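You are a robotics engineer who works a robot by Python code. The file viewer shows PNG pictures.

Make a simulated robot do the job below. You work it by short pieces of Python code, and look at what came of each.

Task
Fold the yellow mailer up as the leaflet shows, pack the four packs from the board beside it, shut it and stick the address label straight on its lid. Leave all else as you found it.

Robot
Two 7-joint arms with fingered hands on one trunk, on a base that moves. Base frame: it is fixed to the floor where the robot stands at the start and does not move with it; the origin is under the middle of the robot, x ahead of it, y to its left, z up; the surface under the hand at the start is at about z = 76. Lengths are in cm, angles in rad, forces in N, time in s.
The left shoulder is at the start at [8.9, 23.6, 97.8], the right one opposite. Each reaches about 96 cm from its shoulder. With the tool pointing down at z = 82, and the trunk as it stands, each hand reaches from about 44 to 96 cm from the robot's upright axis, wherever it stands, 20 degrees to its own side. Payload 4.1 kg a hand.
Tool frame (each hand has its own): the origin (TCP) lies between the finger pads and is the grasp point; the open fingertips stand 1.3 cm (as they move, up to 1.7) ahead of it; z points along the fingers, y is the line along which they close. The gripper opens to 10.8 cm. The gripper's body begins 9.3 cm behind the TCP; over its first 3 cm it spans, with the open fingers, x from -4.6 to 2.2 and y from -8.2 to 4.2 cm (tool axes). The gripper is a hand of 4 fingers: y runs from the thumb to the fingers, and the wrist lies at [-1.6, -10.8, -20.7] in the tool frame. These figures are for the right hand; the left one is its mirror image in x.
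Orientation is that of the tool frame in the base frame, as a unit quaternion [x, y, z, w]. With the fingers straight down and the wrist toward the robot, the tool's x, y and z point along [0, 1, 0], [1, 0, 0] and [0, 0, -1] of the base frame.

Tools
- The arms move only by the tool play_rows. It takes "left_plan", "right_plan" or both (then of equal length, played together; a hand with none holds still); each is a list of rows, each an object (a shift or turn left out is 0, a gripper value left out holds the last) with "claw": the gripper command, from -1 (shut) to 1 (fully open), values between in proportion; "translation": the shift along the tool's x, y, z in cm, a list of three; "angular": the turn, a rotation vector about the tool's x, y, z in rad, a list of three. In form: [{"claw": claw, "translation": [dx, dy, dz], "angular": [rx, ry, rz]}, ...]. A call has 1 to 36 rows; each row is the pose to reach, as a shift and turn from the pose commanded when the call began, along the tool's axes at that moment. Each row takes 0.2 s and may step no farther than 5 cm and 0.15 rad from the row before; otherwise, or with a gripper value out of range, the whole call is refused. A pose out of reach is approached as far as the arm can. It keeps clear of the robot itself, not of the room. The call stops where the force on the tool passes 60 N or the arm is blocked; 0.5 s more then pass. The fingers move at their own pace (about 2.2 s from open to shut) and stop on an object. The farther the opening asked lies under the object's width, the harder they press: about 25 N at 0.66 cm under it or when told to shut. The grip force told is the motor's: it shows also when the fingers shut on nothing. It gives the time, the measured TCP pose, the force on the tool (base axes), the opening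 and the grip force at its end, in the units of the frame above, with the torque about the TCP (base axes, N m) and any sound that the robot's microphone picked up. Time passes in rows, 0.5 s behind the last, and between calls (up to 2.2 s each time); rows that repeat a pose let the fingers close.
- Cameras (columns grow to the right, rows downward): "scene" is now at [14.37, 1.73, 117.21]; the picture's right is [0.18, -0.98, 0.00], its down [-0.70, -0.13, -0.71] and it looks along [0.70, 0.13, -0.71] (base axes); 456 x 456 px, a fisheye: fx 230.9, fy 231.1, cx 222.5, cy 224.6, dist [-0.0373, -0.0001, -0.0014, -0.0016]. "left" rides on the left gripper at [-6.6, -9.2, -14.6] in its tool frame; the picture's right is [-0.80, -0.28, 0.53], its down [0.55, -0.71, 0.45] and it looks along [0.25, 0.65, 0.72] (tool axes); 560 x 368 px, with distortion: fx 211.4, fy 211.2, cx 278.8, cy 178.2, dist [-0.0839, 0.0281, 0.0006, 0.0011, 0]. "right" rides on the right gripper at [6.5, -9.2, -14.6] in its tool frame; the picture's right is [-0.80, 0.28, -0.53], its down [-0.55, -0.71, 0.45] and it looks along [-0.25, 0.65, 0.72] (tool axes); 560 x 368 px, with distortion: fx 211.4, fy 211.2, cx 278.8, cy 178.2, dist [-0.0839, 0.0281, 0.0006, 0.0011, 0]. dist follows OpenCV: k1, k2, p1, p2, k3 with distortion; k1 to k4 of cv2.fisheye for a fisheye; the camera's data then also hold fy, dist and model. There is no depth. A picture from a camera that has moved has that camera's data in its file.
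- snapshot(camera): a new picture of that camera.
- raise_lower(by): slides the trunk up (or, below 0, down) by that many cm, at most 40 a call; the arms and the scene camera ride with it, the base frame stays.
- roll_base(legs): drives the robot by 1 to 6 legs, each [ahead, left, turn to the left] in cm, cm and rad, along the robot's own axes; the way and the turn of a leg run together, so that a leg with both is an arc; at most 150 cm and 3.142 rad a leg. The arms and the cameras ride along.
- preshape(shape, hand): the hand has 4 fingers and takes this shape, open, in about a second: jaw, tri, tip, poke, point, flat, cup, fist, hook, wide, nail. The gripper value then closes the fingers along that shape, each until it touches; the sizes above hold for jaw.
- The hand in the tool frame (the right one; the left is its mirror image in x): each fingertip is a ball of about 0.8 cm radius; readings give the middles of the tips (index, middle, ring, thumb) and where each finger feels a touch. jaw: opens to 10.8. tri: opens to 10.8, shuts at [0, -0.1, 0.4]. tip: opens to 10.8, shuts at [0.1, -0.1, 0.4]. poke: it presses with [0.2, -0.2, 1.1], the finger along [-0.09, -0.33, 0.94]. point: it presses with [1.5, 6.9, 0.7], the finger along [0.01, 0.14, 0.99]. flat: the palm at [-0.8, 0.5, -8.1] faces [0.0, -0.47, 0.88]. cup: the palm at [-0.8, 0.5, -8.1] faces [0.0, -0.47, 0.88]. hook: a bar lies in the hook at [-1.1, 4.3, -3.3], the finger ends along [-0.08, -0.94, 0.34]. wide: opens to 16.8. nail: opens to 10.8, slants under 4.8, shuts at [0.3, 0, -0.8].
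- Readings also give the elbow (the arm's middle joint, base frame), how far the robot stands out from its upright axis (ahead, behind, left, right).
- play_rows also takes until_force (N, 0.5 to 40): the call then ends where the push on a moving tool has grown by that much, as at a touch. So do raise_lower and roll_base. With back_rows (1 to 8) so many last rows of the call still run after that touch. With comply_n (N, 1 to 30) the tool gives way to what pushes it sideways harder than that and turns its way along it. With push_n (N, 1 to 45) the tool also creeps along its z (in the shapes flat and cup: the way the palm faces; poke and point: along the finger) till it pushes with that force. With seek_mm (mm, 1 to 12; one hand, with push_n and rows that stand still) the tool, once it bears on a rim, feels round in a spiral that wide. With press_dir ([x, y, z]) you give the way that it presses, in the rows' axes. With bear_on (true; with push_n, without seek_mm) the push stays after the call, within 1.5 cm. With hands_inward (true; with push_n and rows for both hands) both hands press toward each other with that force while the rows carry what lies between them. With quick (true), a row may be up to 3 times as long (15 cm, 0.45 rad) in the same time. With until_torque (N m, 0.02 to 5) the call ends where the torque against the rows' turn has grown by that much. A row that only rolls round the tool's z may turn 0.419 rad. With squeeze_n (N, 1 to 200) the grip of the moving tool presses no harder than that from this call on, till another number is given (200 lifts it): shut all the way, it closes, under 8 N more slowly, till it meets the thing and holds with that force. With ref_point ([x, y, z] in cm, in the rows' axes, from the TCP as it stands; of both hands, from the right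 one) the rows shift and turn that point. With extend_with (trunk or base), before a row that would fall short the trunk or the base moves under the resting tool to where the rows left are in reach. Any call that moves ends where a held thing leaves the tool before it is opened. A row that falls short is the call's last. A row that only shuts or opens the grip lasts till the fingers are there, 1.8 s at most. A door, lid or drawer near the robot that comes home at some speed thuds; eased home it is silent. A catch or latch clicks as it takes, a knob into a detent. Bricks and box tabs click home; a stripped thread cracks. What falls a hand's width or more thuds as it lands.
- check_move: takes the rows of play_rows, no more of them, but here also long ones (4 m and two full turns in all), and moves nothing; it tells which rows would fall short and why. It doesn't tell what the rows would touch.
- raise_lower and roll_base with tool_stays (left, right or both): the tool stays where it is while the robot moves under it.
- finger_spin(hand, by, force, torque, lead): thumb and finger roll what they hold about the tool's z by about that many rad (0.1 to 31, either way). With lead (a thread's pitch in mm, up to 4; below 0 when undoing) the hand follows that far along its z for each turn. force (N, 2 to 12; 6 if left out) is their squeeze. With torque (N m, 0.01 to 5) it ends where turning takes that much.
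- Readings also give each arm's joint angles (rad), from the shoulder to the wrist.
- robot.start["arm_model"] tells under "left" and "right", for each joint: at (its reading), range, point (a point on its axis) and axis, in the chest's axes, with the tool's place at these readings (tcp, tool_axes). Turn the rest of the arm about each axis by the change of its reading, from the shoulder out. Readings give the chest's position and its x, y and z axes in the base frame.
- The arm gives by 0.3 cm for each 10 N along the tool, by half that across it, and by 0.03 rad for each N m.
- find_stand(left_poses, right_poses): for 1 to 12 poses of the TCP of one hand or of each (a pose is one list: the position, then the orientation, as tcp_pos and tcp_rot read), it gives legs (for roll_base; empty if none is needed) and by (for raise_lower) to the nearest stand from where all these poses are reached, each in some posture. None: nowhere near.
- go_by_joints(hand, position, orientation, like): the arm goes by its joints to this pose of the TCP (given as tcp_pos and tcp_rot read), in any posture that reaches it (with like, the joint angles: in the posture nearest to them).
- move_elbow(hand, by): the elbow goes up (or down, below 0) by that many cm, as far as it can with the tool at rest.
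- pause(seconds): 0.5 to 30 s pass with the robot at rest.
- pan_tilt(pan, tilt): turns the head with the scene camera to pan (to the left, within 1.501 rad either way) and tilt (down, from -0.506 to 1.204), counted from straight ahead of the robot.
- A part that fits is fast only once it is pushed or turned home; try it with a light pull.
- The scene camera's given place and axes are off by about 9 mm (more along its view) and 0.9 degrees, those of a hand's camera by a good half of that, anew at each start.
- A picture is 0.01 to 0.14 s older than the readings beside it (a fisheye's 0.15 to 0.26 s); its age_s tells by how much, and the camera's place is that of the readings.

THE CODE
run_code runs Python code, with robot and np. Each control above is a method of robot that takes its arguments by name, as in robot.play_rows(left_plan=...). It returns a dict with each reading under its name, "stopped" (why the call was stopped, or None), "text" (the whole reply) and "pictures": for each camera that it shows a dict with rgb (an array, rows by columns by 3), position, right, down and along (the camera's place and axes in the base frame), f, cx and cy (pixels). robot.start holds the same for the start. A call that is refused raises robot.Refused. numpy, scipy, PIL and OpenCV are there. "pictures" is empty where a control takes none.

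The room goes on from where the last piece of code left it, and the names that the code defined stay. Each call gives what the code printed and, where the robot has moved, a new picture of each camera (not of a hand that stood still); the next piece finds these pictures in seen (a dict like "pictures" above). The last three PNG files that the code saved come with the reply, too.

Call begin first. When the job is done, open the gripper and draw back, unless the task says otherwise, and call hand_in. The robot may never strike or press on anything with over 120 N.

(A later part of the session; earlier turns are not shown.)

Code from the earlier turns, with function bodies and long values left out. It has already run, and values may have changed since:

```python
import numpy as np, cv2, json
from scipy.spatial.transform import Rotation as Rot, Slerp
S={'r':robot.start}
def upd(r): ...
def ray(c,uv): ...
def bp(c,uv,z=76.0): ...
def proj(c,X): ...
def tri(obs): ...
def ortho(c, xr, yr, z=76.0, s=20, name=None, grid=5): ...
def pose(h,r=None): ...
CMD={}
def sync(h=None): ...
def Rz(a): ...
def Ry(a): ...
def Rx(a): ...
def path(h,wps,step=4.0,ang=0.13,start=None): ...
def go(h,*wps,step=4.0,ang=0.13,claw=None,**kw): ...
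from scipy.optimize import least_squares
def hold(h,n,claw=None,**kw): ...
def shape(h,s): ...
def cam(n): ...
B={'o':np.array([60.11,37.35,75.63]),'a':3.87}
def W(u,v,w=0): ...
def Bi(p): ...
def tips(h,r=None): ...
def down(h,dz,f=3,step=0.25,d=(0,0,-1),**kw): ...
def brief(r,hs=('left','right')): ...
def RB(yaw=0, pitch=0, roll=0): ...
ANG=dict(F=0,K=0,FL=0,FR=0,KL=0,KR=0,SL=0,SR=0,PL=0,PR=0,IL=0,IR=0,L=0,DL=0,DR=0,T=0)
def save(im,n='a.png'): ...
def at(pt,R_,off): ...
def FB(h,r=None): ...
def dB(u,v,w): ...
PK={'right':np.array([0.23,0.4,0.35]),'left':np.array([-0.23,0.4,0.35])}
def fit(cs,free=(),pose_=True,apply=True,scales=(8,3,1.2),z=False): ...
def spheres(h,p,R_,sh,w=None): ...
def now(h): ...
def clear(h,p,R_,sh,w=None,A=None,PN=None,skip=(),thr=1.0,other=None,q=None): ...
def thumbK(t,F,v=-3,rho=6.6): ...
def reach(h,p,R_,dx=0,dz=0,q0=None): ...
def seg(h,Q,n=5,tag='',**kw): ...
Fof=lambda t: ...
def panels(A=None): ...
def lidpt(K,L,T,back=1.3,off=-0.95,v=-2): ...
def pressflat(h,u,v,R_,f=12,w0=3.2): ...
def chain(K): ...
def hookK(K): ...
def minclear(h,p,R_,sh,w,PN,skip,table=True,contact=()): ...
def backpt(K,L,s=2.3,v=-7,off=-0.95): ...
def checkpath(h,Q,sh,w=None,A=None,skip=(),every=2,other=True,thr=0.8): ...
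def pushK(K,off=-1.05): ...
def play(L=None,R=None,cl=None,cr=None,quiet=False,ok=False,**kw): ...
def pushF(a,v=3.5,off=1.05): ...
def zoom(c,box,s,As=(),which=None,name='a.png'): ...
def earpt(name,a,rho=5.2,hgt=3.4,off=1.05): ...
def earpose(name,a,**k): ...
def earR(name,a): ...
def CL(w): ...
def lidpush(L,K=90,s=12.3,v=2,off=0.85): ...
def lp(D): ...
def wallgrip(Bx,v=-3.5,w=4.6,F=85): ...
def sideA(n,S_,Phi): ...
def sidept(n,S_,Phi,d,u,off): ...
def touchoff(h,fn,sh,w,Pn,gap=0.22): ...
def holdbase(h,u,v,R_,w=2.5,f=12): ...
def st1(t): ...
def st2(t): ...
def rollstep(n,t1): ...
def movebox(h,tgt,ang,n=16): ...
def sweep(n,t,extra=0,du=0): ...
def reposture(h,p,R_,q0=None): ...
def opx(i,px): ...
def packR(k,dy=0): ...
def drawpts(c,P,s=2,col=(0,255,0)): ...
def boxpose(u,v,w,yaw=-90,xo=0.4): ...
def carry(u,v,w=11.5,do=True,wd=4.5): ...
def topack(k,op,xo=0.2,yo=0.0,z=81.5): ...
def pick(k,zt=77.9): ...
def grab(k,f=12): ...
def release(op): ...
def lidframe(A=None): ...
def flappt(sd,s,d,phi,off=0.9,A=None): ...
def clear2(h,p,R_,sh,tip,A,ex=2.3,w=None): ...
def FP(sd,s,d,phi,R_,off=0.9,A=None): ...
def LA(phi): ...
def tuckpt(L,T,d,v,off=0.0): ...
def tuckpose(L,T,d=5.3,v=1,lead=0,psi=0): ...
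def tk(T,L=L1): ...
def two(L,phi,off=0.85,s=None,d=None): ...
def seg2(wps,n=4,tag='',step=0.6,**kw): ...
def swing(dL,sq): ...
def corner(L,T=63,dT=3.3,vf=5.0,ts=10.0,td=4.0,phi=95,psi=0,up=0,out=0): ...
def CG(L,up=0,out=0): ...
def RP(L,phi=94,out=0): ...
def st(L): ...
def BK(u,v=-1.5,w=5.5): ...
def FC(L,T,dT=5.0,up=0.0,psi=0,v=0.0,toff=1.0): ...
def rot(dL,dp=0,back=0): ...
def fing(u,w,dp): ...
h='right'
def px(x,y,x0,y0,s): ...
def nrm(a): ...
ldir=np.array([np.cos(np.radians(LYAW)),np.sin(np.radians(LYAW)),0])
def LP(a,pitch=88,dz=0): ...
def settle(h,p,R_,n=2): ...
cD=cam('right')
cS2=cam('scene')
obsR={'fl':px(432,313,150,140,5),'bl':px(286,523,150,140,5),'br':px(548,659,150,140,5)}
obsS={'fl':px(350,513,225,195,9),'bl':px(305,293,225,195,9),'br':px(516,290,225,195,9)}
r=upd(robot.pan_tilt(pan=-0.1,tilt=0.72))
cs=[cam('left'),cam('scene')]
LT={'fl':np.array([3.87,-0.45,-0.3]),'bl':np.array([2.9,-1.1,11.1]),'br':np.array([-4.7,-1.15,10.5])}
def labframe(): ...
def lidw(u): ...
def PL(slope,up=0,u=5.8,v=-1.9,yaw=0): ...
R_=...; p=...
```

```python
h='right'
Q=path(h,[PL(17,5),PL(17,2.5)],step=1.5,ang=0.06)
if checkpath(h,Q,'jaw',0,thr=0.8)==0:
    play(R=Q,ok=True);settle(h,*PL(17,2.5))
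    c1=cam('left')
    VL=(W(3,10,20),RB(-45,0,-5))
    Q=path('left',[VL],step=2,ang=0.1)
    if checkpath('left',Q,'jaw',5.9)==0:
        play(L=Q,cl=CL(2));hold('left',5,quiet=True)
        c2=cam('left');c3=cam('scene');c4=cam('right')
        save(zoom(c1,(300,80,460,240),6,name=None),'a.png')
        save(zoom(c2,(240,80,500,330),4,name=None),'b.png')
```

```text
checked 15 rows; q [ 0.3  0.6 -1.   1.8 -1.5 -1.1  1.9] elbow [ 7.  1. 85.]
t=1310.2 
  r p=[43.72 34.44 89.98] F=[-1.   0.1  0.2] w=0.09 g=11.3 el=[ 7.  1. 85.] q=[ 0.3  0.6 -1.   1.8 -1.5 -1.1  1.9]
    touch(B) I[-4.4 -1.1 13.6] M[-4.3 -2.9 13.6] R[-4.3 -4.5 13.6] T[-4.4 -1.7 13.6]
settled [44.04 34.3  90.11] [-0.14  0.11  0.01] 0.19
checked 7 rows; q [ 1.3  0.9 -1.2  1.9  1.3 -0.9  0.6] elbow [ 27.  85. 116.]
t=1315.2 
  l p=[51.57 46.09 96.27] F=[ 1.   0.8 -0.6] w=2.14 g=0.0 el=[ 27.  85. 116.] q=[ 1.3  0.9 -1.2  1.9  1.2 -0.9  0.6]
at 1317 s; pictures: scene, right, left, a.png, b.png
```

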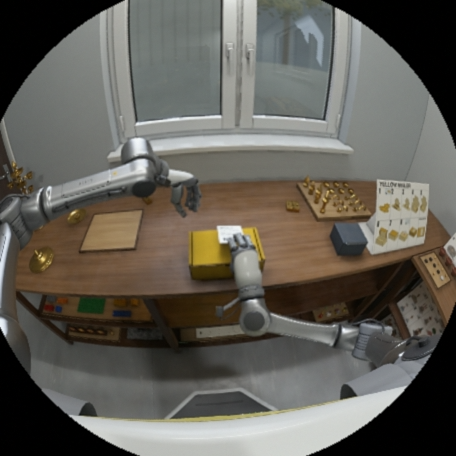

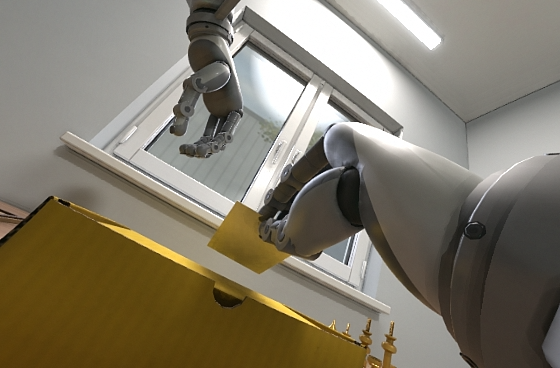

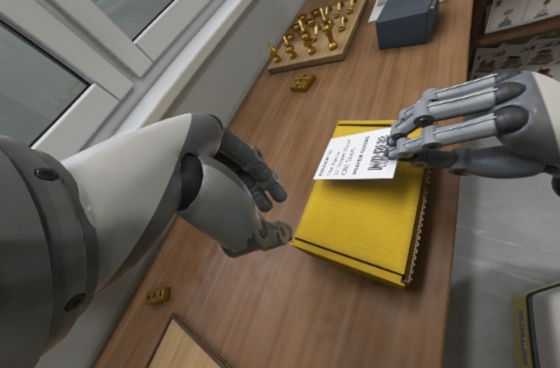

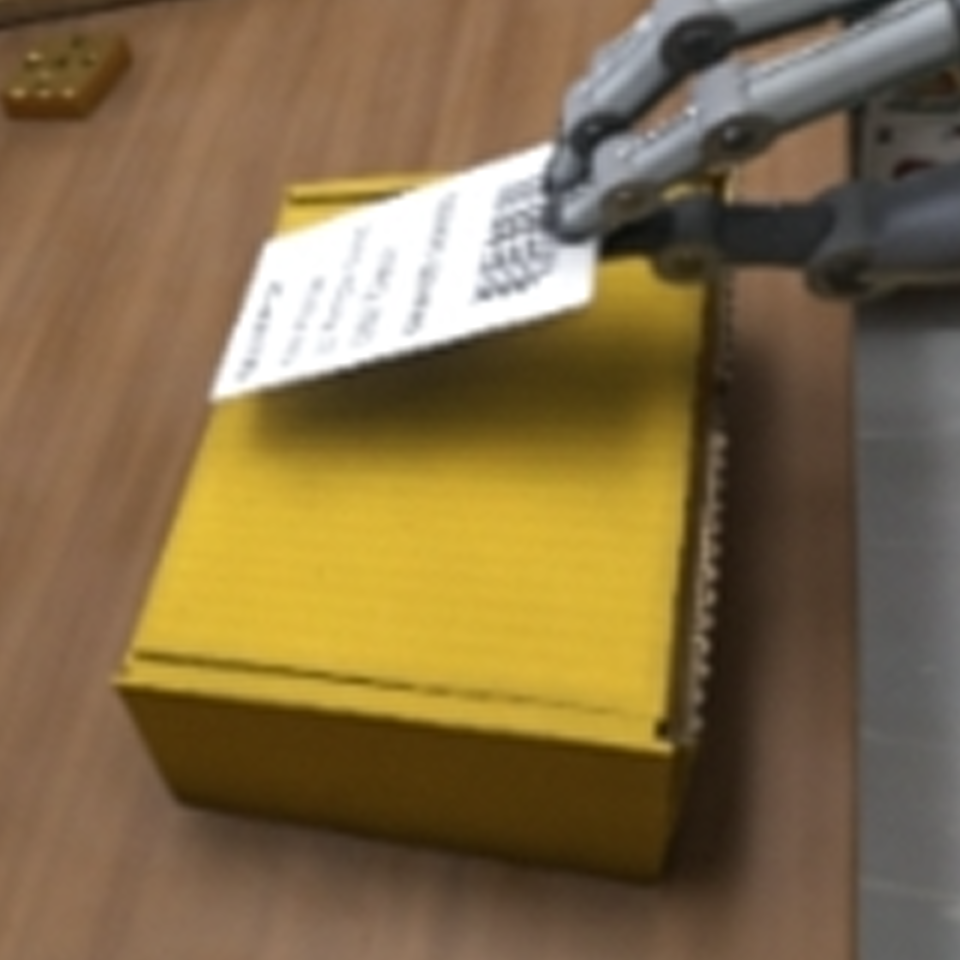

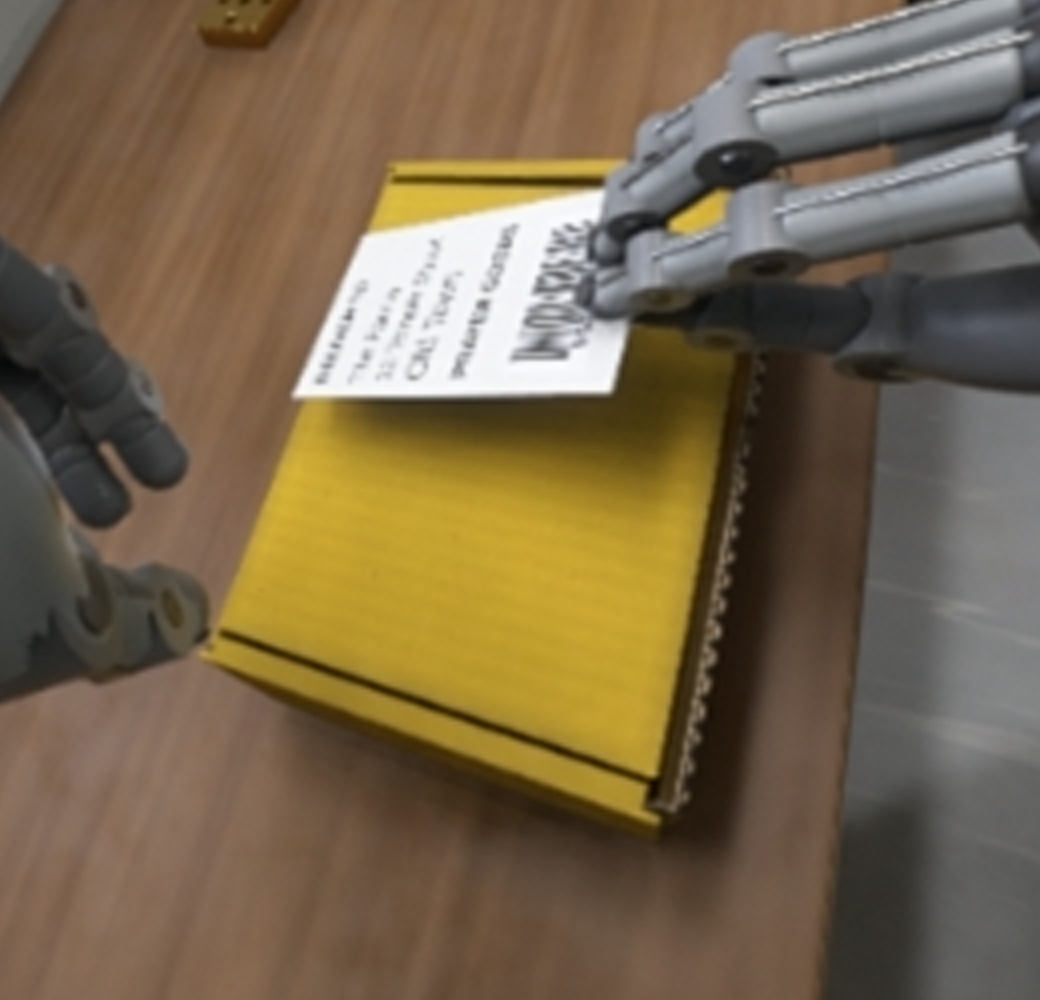

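```python
o1={'bl':(210,400),'br':(268,241),'fl':(590,304),'LB':(117,684),'LF':(672,750),'RB':(287,187)}
o2={'bl':(292,397),'br':(362,236),'fl':(612,394),'LB':(200,655),'LF':(660,830),'RB':(389,164)}
o1={k:px(*v,300,80,6) for k,v in o1.items()};o2={k:px(*v,240,80,4) for k,v in o2.items()}
for k in o1:
    X,e=tri([(c1,o1[k]),(c2,o2[k])]);print(k,Bi(X).round(2),np.round(e,2))
def rigid(model,obs,x0):
    def res(x):
        Rr=Rz(x[3])*Ry(x[4])*Rx(x[5]);out=[]
        for c,o in obs:
            for k in model:
                if k in o: out+=list(proj(c,(x[:3]+Rr.apply(model[k]))[None])[0]-o[k])
        return np.array(out)
    s=least_squares(res,x0);return s.x,np.abs(s.fun).max()
LM={'bl':[0,3.81,0],'br':[0,-3.81,0],'fl':[-11.42,3.81,0]}
xl,e=rigid(LM,[(c1,o1),(c2,o2)],np.r_[W(5.8,-1.9,10.3),0,17,0]);print('label far-edge centre',Bi(xl[:3]).round(2),xl[3:].round(2),e)
BM={'LB':[7.3,11.35,7.95],'LF':[-7.3,11.35,7.95],'RB':[7.3,-11.35,7.95]}
xb,e=rigid(BM,[(c1,o1),(c2,o2)],np.r_[B['o'],0,0,0]);print('box',xb.round(2),e,B)
save(np.hstack([ortho(c2,(38,58),(22,50),z=84.0,s=25,grid=2),ortho(c1,(38,58),(22,50),z=84.0,s=25,grid=2)]),'a.png')
```

```text
bl [6.37 1.15 9.46] [0.18 0.18]
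br [ 6.16 -6.51  9.4 ] [0.07 0.07]
fl [-4.79  1.22 13.11] [0.11 0.11]
LB [ 7.1  11.    7.58] [0.19 0.19]
LF [-7.63 11.12  7.85] [0.01 0.01]
RB [  7.09 -11.94   7.54] [0.14 0.14]
label far-edge centre [ 6.14 -2.5   9.71] [-0.37 17.04  2.05] 1.2317443506695724
box [48.07 36.01 76.03 -0.66 -0.14 -0.07] 0.9223160400977122 {'o': array([48.38, 36.29, 76.15]), 'a': np.float64(-0.5531689447828277)}
at 1317 s; pictures: a.png
```

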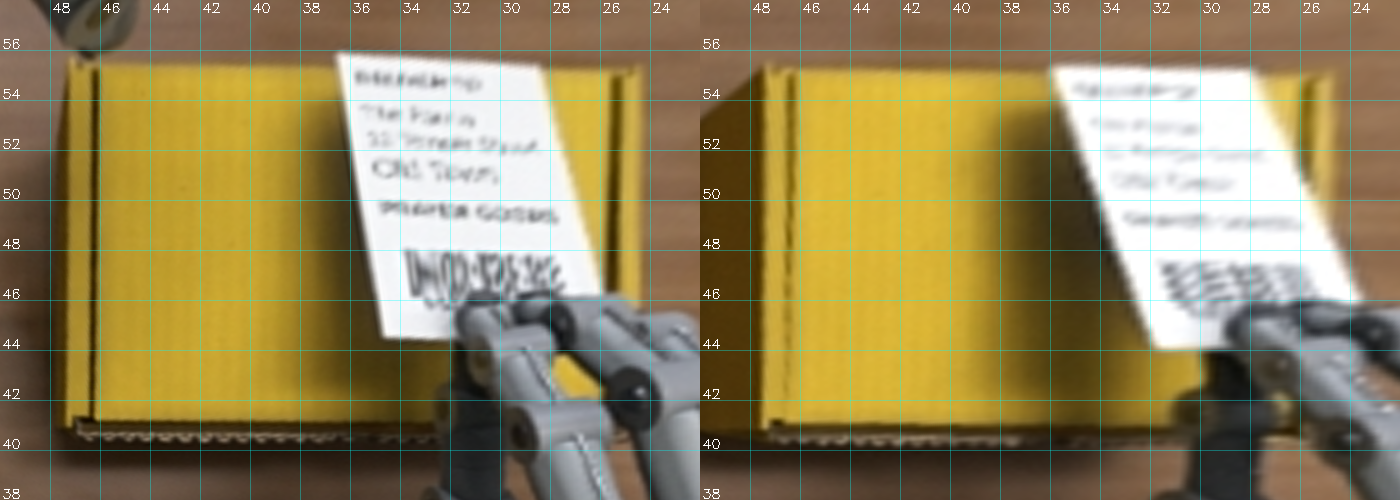

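```python
B.update(o=np.array([48.1,36.0,76.1]),a=-0.45)
h='right';p,R_=pose(h)
far=xl[:3].copy()
tgt=W(5.85,-1.9,8.15)
Rc=Rot.from_rotvec(dB(1,0,0)*np.radians(-1.0))
p2=tgt+Rc.apply(p-far);R2=Rc*R_
print(p2-p)
pc,Rcm=CMD[h]
r=go(h,(pc+(p2-p)+[0,0,1.2],Rc*Rcm),(pc+(p2-p),Rc*Rcm),step=0.3,until_force=2.5)
settle(h,p2,R2)
c2=cam('left');c4=cam('right')
save(zoom(c2,(280,100,460,300),5,name=None),'a.png')
save(zoom(c4,(150,160,370,330),4,name=None),'b.png')
print(FB(h))
```

```text
[-0.57  0.4  -1.62]
t=1318.6 
  r p=[43.47 34.66 88.44] F=[-0.1  0.7  0.3] w=0.08 g=11.6 el=[ 7.  1. 84.] q=[ 0.3  0.6 -1.1  1.8 -1.6 -1.1  2. ]
    touch(B) I[-4.4 -0.6 12. ] M[-4.3 -2.4 12.1] R[-4.4 -4.1 12. ] T[-4.3 -1.3 12.1]
settled [43.47 34.66 88.44] [ 0.   -0.01  0.05] 0.33
[-0.11  0.7   0.3 ]
at 1319 s; pictures: scene, right, a.png, b.png
```

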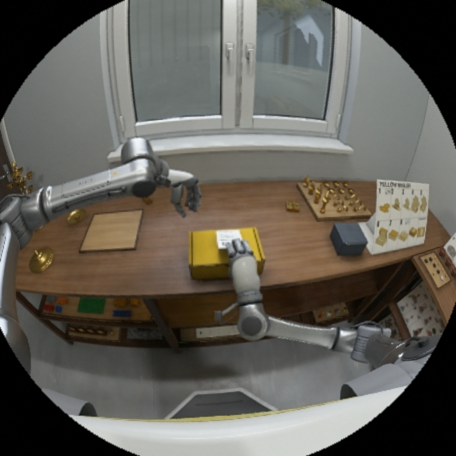

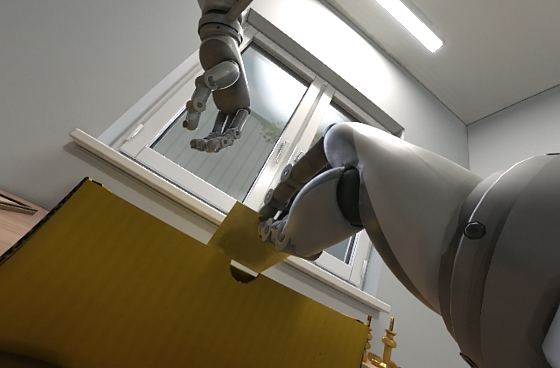

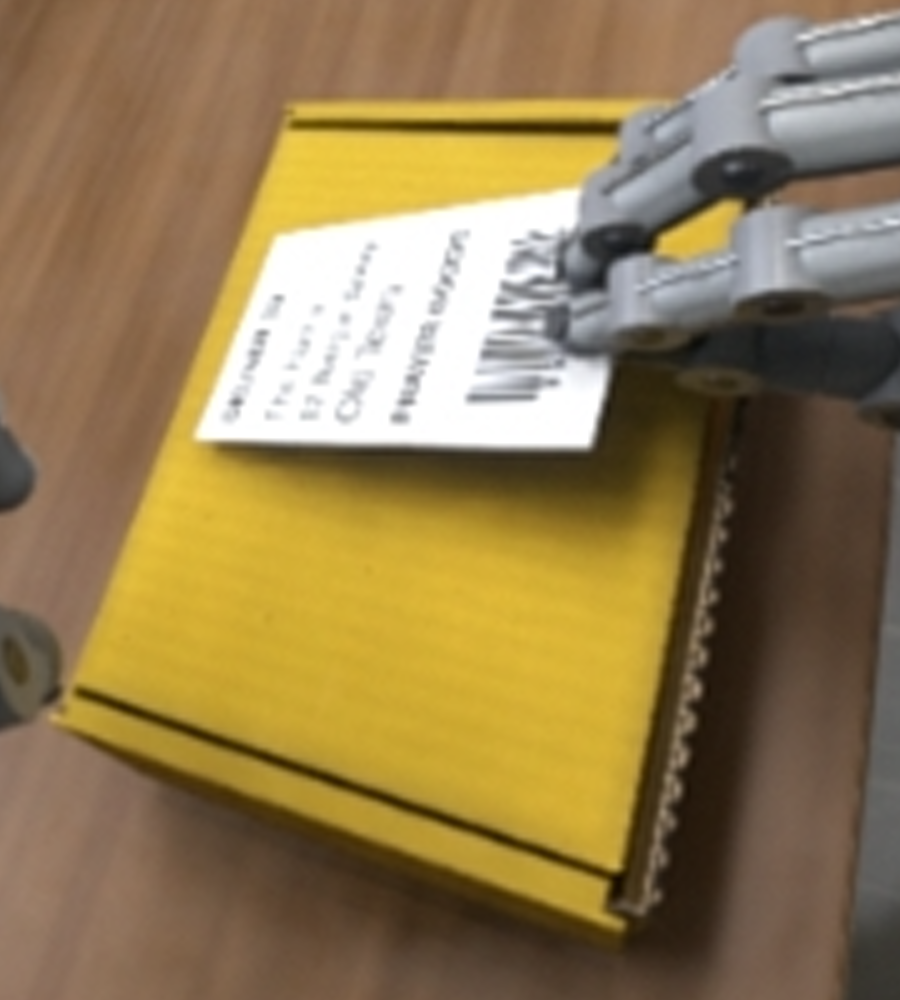

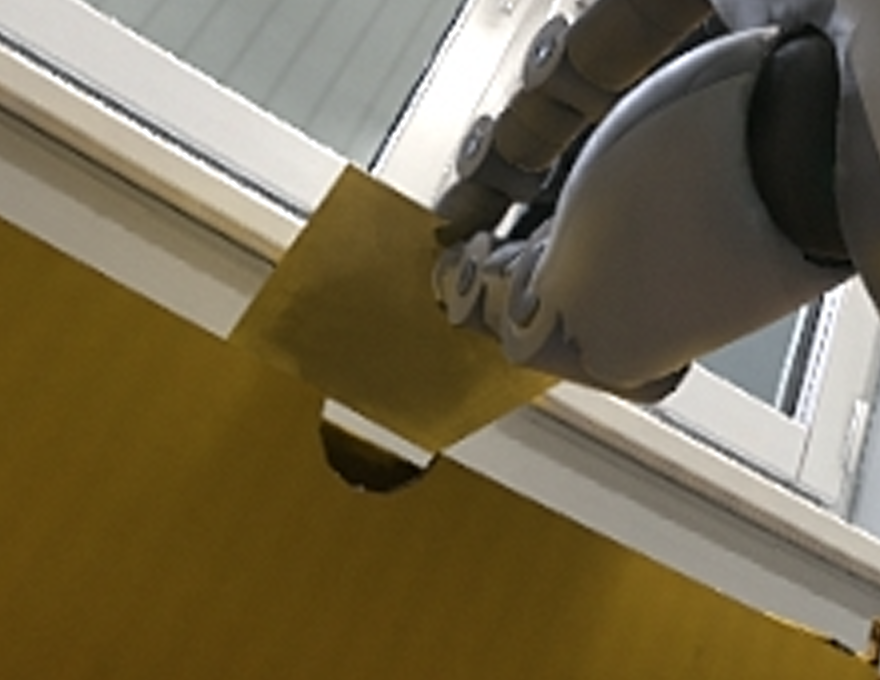

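```python
print(Bi(c4['position']))
pc,Rcm=CMD[h]
r=go(h,(pc+[0,0,-0.55],Rcm),step=0.1,until_force=2.5)
hold(h,3,ok=True)
c2=cam('left');c4=cam('right')
save(zoom(c2,(280,100,460,300),5,name=None),'a.png')
save(zoom(c4,(150,160,370,330),4,name=None),'b.png')
save(ortho(c2,(38,58),(22,50),z=83.9,s=36,grid=2),'c.png')
```

```text
[-22.5    3.49   7.04]
t=1320.3 
  r p=[43.32 34.8  87.95] F=[-0.2  0.1 -0.8] w=0.09 g=11.9 el=[ 6.  2. 85.] q=[ 0.3  0.6 -1.1  1.7 -1.6 -1.1  2. ]
    touch(B) I[-4.6 -0.5 11.7] R[-4.6 -4.  11.6] T[-4.7 -1.2 11.6]
t=1321.4 
  r p=[43.32 34.8  87.96] F=[-0.05 -0.1   0.  ] w=0.05 g=11.4 el=[ 6.  2. 85.] q=[ 0.3  0.6 -1.1  1.7 -1.6 -1.1  2. ]
    touch(B) I[-4.6 -0.3 11.6] M[-4.5 -2.1 11.5] R[-4.6 -3.9 11.5] T[-4.5 -1.1 11.5]
at 1321 s; pictures: scene, right, a.png, b.png, c.png
```

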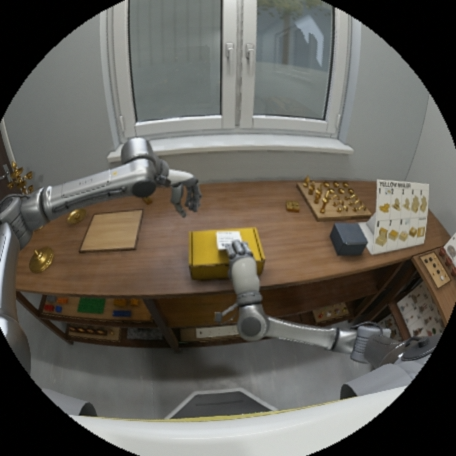

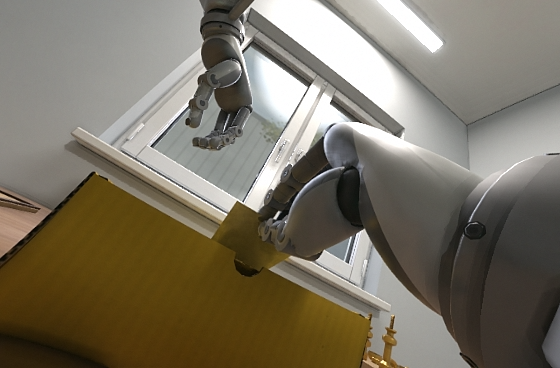

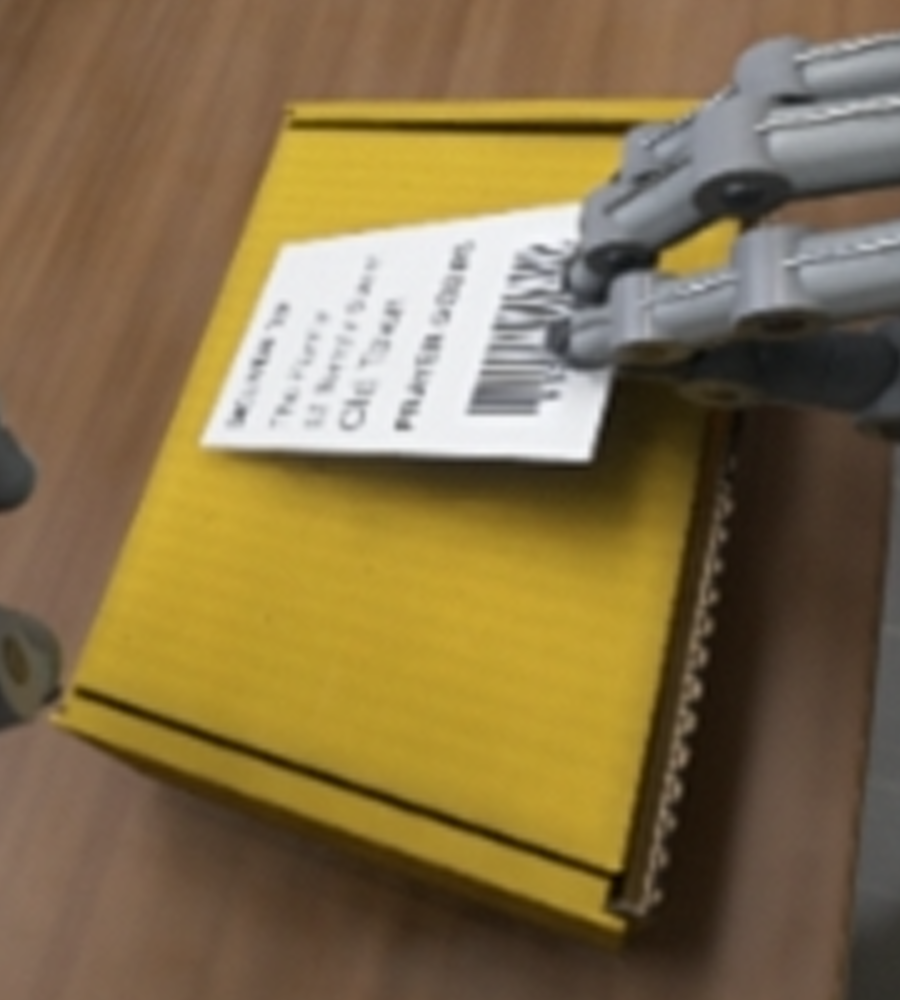

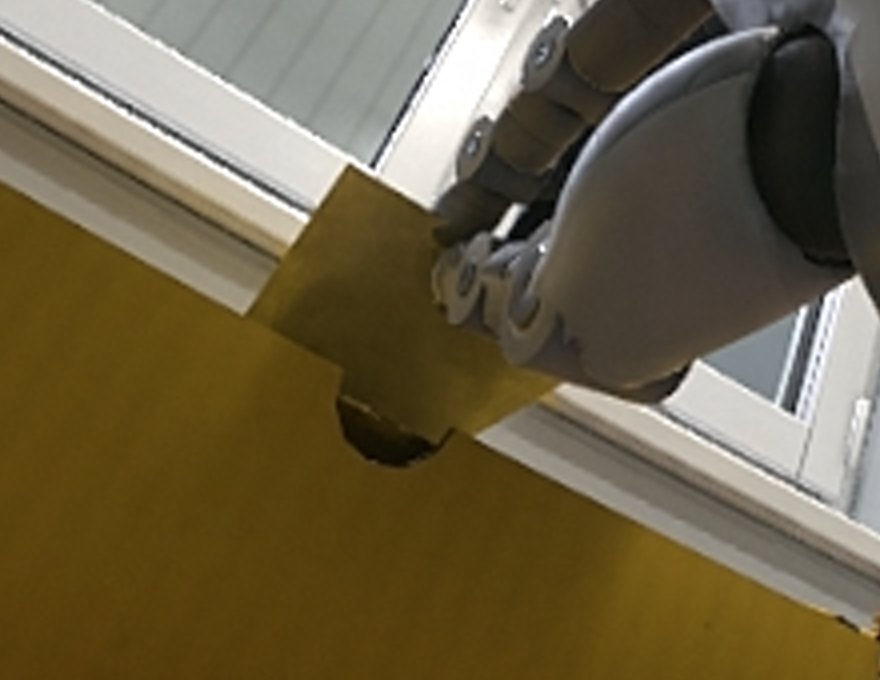

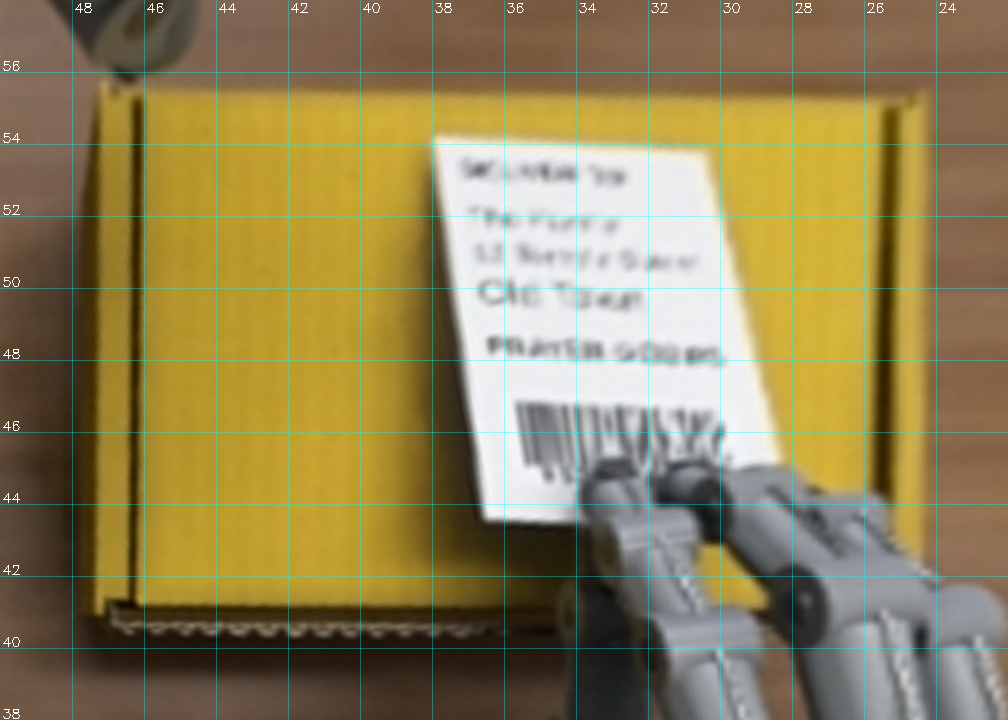

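```python
from scipy.ndimage import map_coordinates
def edgepts(c,a,b,ch=2,n=24,half=3.5,m=0.1):
    a=np.array(a,float);b=np.array(b,float);d=(b-a)/nrm(b-a);nn=np.array([-d[1],d[0]]);im=c['rgb'][...,ch].astype(float);out=[]
    ts=np.linspace(-half,half,57)
    for t in np.linspace(m,1-m,n):
        P=a+(b-a)*t+ts[:,None]*nn;g=map_coordinates(im,[P[:,1],P[:,0]],order=3)
        dg=np.abs(np.gradient(g));i=dg.argmax();w=np.clip(dg-0.5*dg[i],0,None)*(abs(ts-ts[i])<1.5)
        out.append(a+(b-a)*t+nn*(w@ts/w.sum()))
    return np.array(out)
def linedist(c,uv,A_,B_):
    d=ray(c,uv);o=np.array(c['position']);n=np.cross(A_-o,B_-o);n/=nrm(n);return d@n*211
def fitlabel(edges,x0,fix=None):
    C={'bl':[0,3.81,0],'br':[0,-3.81,0],'fl':[-11.42,3.81,0],'fr':[-11.42,-3.81,0]}
    def res(x):
        Rr=Rz(x[3])*Ry(x[4])*Rx(x[5]);P={k:x[:3]+Rr.apply(v) for k,v in C.items()}
        r=np.concatenate([linedist(c,uv,P[a],P[b]) for c,uv,a,b in edges])
        return np.r_[r,fix(x)] if fix else r
    s=least_squares(res,x0,loss='soft_l1',f_scale=0.3);return s.x,np.sqrt(np.mean(s.fun**2))
f5=lambda x,y:px(x,y,280,100,5)
E=[(c2,edgepts(c2,f5(200,444),f5(282,245)),'bl','br'),(c2,edgepts(c2,f5(200,444),f5(592,463)),'bl','fl'),(c2,edgepts(c2,f5(282,245),f5(570,204)),'br','fr'),(c2,edgepts(c2,f5(592,463),f5(611,372),n=10),'fl','fr')]
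x0=np.r_[W(5.85,-1.9,7.85),0,17,0]
for nm,fx in (('free',None),('on lid',lambda x:[(x[2]-83.9)*20,x[5]*2])):
    x,e=fitlabel(E,x0,fx);print(nm,Bi(x[:3]).round(2),x[3:].round(2),round(e,2))
def ang(P): 
    P=P[:,:2]-P[:,:2].mean(0);v=np.linalg.svd(P)[2][0];return (np.degrees(np.arctan2(v[1],v[0]))+45)%90-45
print('box back edge',ang(bp(c2,edgepts(c2,f5(78,690),f5(288,130),ch=1,half=3),83.95)))
print('left wall outer',ang(bp(c2,edgepts(c2,f5(52,720),f5(622,945),ch=1,half=2.5),84.05)))
print('right wall outer',ang(bp(c2,edgepts(c2,f5(290,101),f5(690,101),ch=1,half=2.5),84.05)))
print('lid front edge',ang(bp(c2,edgepts(c2,f5(700,440),f5(622,868),ch=1,half=2),83.5)))
print('label far edge',ang(bp(c2,E[0][1],83.9)))
```

```text
free [ 5.68 -1.47  8.32] [-1.37 18.64  2.21] 0.08
on lid [ 5.92 -1.76  7.81] [-0.82 17.36  0.47] 0.24
box back edge -0.6608393752885178
left wall outer -0.5733146441763495
right wall outer -0.5692112519167267
lid front edge -0.2670866646654133
label far edge -3.198898209815283
at 1321 s; pictures: none, as the robot has not moved
```

```python
pc,Rcm=CMD['right'];far=W(5.85,-1.8,7.9);Rc=Rz(0.5)*Rot.from_rotvec(dB(1,0,0)*np.radians(-0.7))
go('right',(far+Rc.apply(pc-far)+dB(0,-0.1,-0.15),Rc*Rcm),step=0.08,until_force=2.5)
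h='left';shape(h,'poke');sync(h)
RPk=RB(-65,0,-8)
pp=at(W(4.5,-1.9,9.1),RPk,PK[h]);q,e,el=reach(h,pp,RPk)
print(clear(h,pp,RPk,'poke',other=now('right'),thr=1,q=q),q,e,el)
X,rs,tag=spheres(h,pp,RPk,'poke');X2,r2,t2=spheres('right',*now('right'))
print('hand gap',(np.linalg.norm(X[:,None]-X2[None],axis=2)-rs[:,None]-r2[None]).min())
Q=path(h,[(pp+[0,0,7],RPk),(pp+[0,0,1.5],RPk)],step=1.5,ang=0.1)
if checkpath(h,Q,'poke',thr=0.5)==0:
    play(L=Q);hold(h,3,quiet=True)
    print(Bi(tips(h)[0]))
    c2=cam('left');save(zoom(c2,(180,60,460,320),4,name=None),'a.png')
```

```text
t=1322.5 
  r p=[43.48 34.61 87.63] F=[ 0.1 -0.3  0.6] w=0.00 g=11.6 el=[ 6.  1. 85.] q=[ 0.3  0.6 -1.1  1.7 -1.6 -1.1  2. ]
    touch(B) I[-4.3 -0.5 11.2] M[-4.4 -2.3 11.2] R[-4.5 -4.2 11.2] T[-4.4 -1.3 11.1]
{'L': '0.6 tip'} [ 1.2  0.5 -1.1  1.4  1.4 -0.9  0. ] 0.0 [ 30.  73. 107.]
hand gap 5.360485226349017
checked 13 rows; q [ 1.3  0.5 -1.3  1.5  1.5 -0.9  0. ] elbow [ 31.  73. 111.]
t=1327.2 
  l p=[52.76 34.53 87.07] F=[ 0.3 -1.2 -0.6] w=0.00 g=0.1 el=[ 31.  73. 110.] q=[ 1.3  0.5 -1.2  1.5  1.5 -0.9  0.1]
[ 4.36 -1.54 10.51]
at 1328 s; pictures: scene, left, a.png
```

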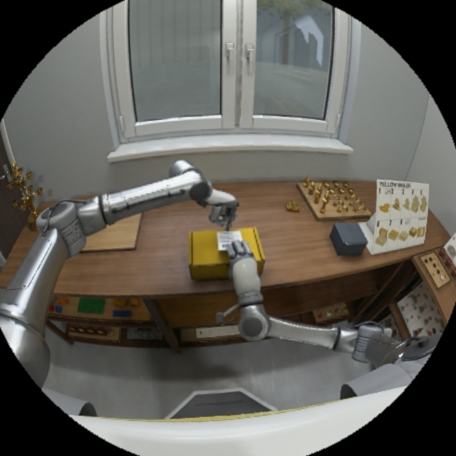

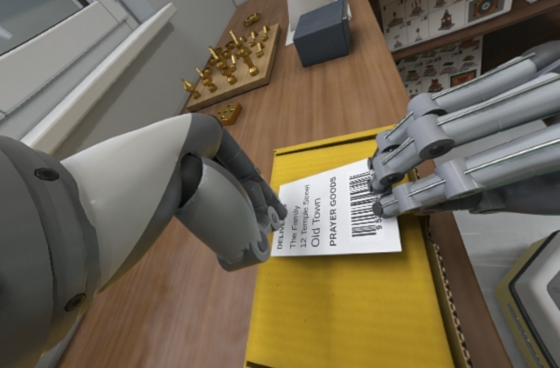

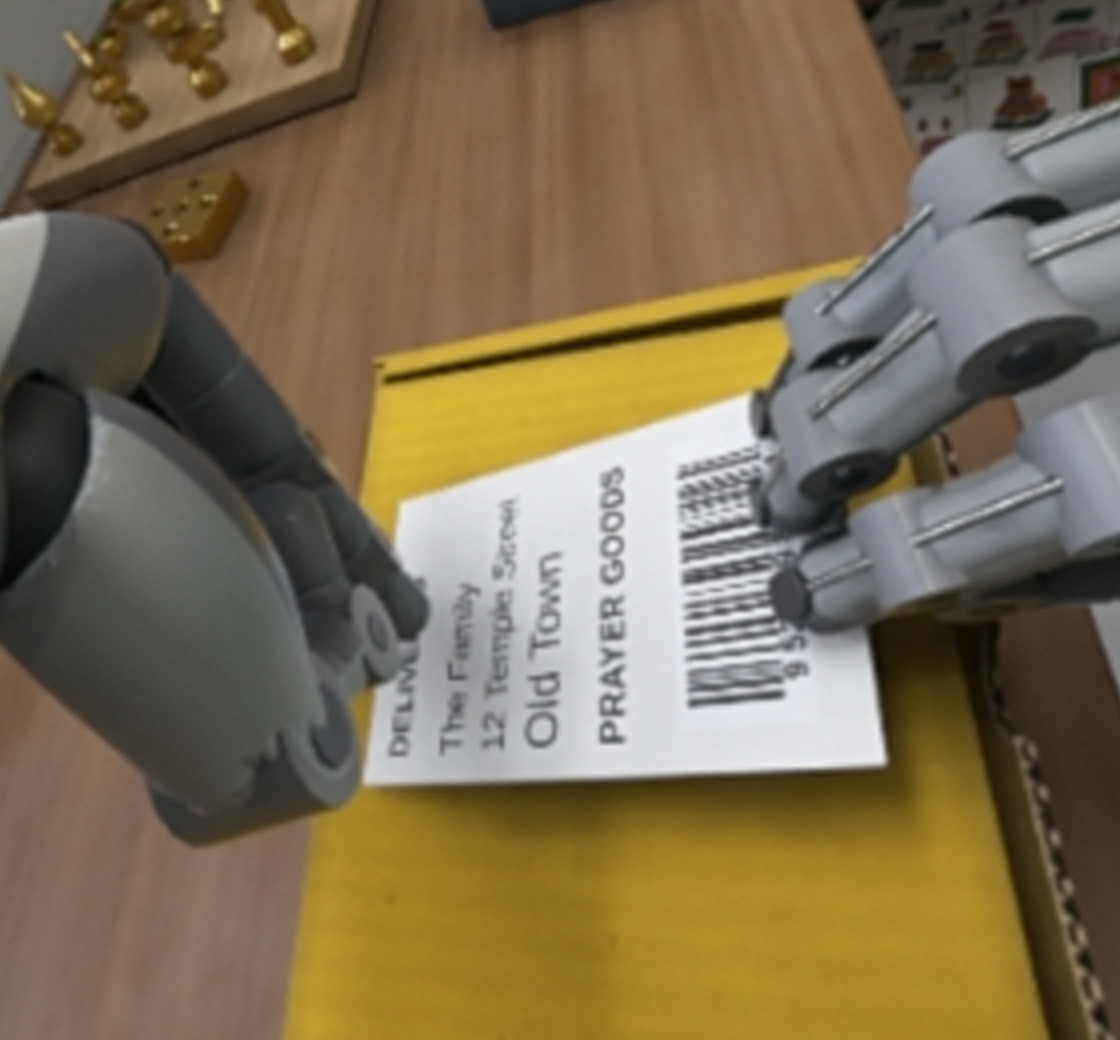

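```python
pc,Rcm=CMD[h]
go(h,(pc+dB(0.1,-0.3,-0.6),),step=0.2,quiet=True,until_force=3)
r=down(h,1.4,2.5,0.1)
r=hold(h,6,push_n=3,bear_on=True,press_dir=[float(x) for x in RPk.inv().apply([0,0,-1])])
print(Bi(tips(h)[0]),FB('left'),FB('right'))
c2=cam('left');c4=cam('right')
save(zoom(c2,(220,100,460,320),4,name=None),'a.png')
save(zoom(c4,(150,160,370,330),4,name=None),'b.png')
```

```text
t=1331.6 stopped in row 7 (left hand): the force on the tool changed by as much as was asked; the comman
  l p=[52.69 34.27 85.72] F=[-0.5  0.   0.8] w=0.00 g=0.0 el=[ 31.  73. 110.] q=[ 1.3  0.5 -1.3  1.4  1.5 -0.9  0.1]
t=1333.3 
  l p=[52.84 34.35 85.6 ] F=[ 0.43 -0.16  2.35] w=0.00 g=0.1 el=[ 31.  73. 110.] q=[ 1.3  0.5 -1.3  1.4  1.5 -0.9  0.1]
    touch(B) I[ 4.4 -2.2  8.4]
  left_still pressing with: 3
[ 4.41 -1.72  9.24] [ 0.43 -0.16  2.35] [-0.03  0.12 -0.16]
at 1333 s; pictures: scene, left, a.png, b.png
```

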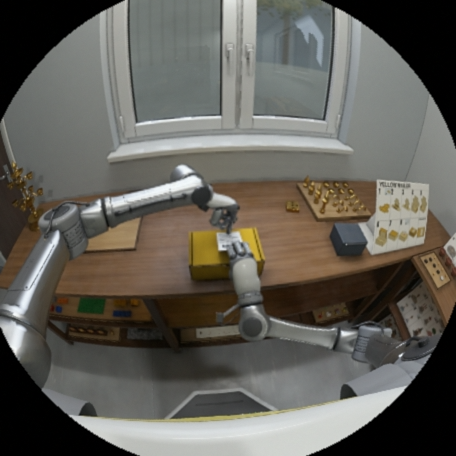

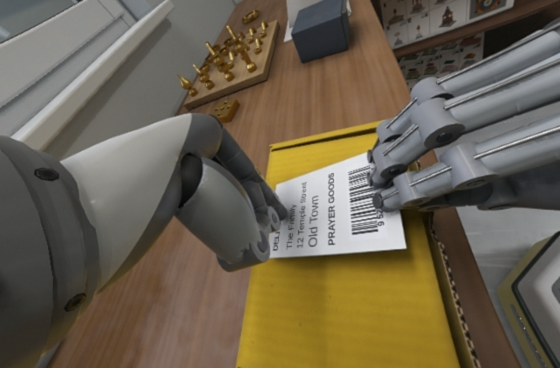

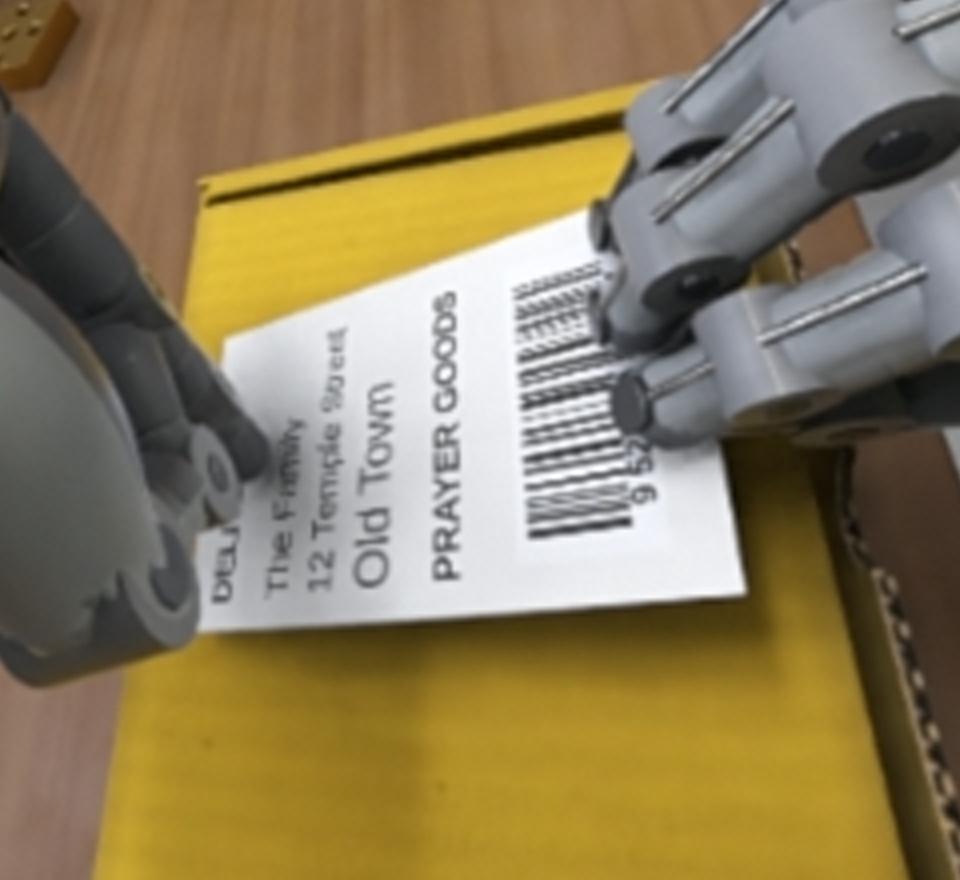

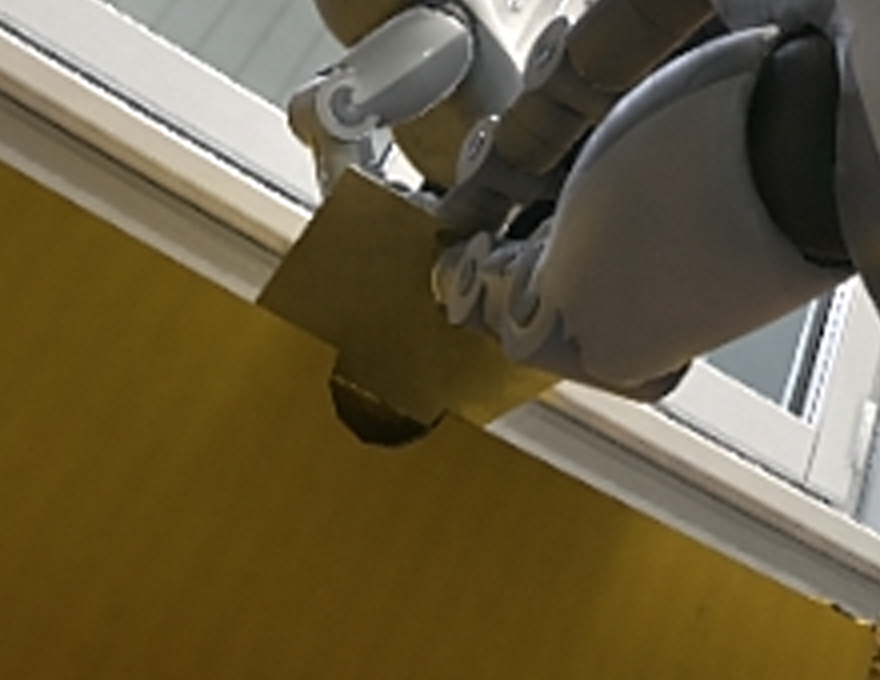

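```python
h='right';pc,Rcm=CMD[h];far=W(5.85,-1.9,7.85)
def piv(a):
    Rr=Rot.from_rotvec(dB(0,-1,0)*np.radians(a));return (far+Rr.apply(pc-far),Rcm)
for a in (1.5,3,4.5,6):
    r=seg(h,path(h,[piv(a)],step=0.1),3,'piv %.1f'%a,until_force=2.5,ok=True)
    if r['stopped'] or FB(h)[2]>1.0: break
print(Bi(pose(h)[0]))
c2=cam('left');c4=cam('right')
save(zoom(c2,(220,100,460,320),4,name=None),'a.png')
save(zoom(c4,(150,160,370,330),4,name=None),'b.png')
```

```text
piv 1.5 F [-0.8 -0.2 -0.2] I[-4.7 -0.2 11. ] M[-4.5 -2.3 11.1] R[-4.7 -4.2 11.1] T[-4.6 -1.3 11. ] | other F [1.3 0.2 2.6]  
piv 3.0 F [-0.6  0.1 -0.1] I[-4.6 -0.5 10.8] M[-4.6 -2.3 10.8] R[-4.6 -4.1 10.8] T[-4.7 -1.3 10.8] | other F [ 0.6 -0.1  2.5]  
piv 4.5 F [ 0.2 -0.1 -0.6] I[-4.7 -0.6 10.5] M[-4.6 -2.3 10.5] R[-4.8 -4.1 10.5] T[-4.9 -1.2 10.6] | other F [-0.1  0.5  2.2]  
piv 6.0 F [-0.8  0.1 -0.1] I[-4.9 -0.6 10. ] M[-4.7 -2.5 10. ] R[-4.9 -4.3 10. ] T[-5.  -1.4 10.1] | other F [0.2 0.1 2.9]  
[-5.14 -1.48 10.31]
at 1341 s; pictures: scene, right, a.png, b.png
```

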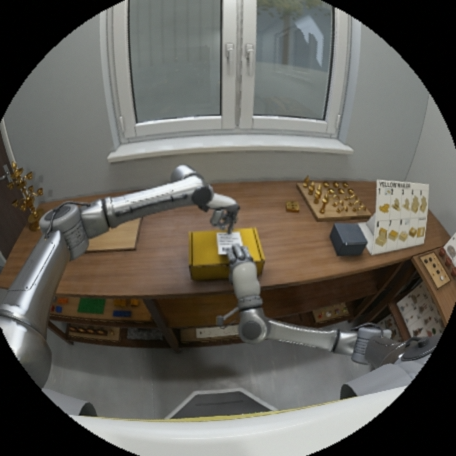

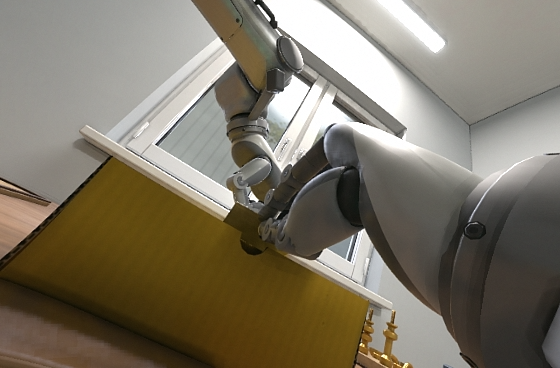

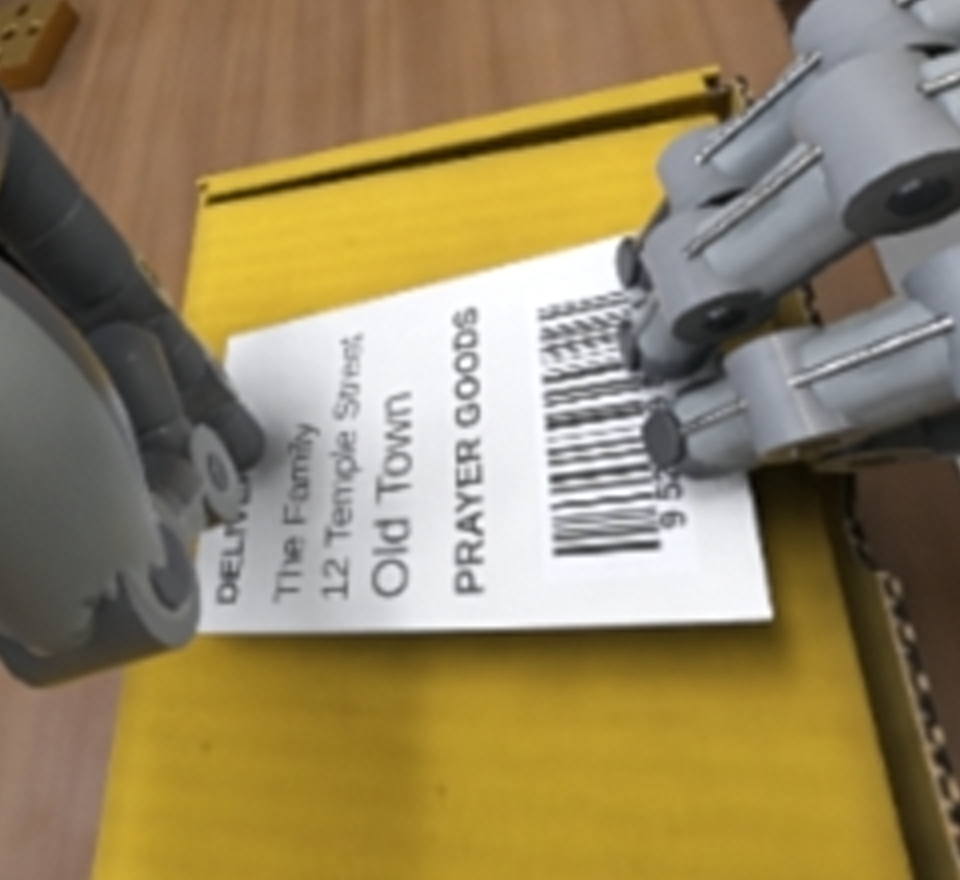

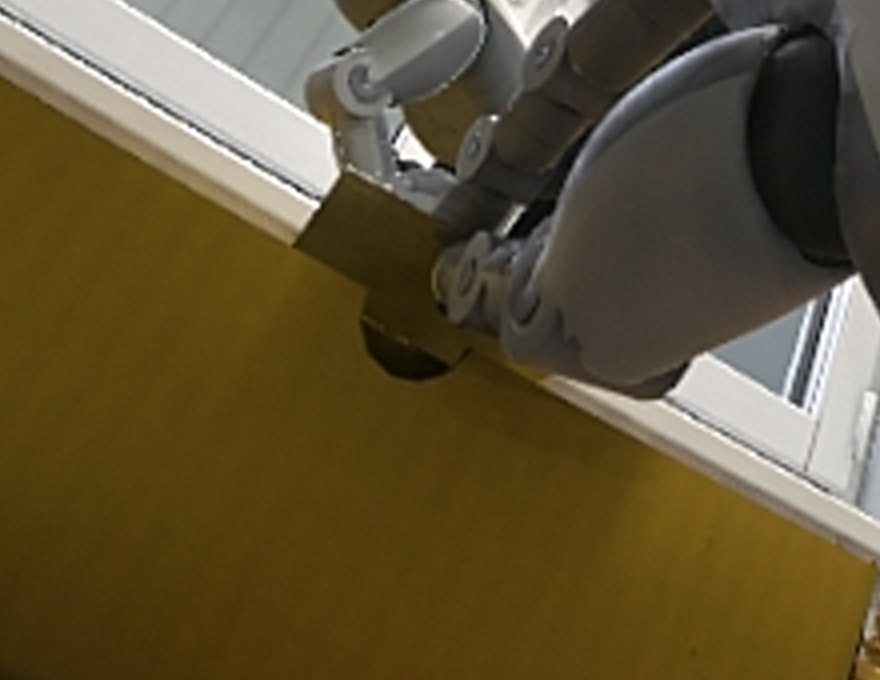

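```python
pc,Rcm=CMD[h]
Q=[(pc+[0,0,0.1*k],Rcm,CL(0.3*k+0.1)) for k in (1,2,3)]+[(pc+[0,0,0.35],Rcm,CL(1.1))]*4
r=play(R=Q,ok=True)
c2=cam('left');im1=zoom(c2,(220,100,460,320),3,name=None)
pc,Rcm=CMD[h]
seg(h,path(h,[(pc+dB(-3,0,0),Rcm)],step=0.2),3,'out',ok=True)
c2=cam('left');im2=zoom(c2,(220,100,460,320),3,name=None)
save(np.hstack([im1,im2]),'a.png')
brief(S['r'],['left'])
```

```text
t=1343.2 
  r p=[42.98 34.59 86.79] F=[-0.15  0.08 -0.11] w=1.14 g=0.0 el=[ 6.  2. 85.] q=[ 0.3  0.6 -1.1  1.7 -1.6 -1.1  2. ]
    touch(B) T[-5.  -1.5 10. ]
  left_still pressing with: 3
out F [ 0.2 -0.1 -0.1]  | other F [0.1 0.3 3.8]  
t=1347.3 
  l p=[52.78 34.45 85.19] F=[0.06 0.28 3.76] w=0.00 g=0.1 el=[ 31.  73. 109.] q=[ 1.3  0.5 -1.3  1.4  1.5 -0.9  0. ]
    touch(B) I[ 4.9 -1.7  8.1]
  left_still pressing with: 3
at 1347 s; pictures: scene, right, left, a.png
```

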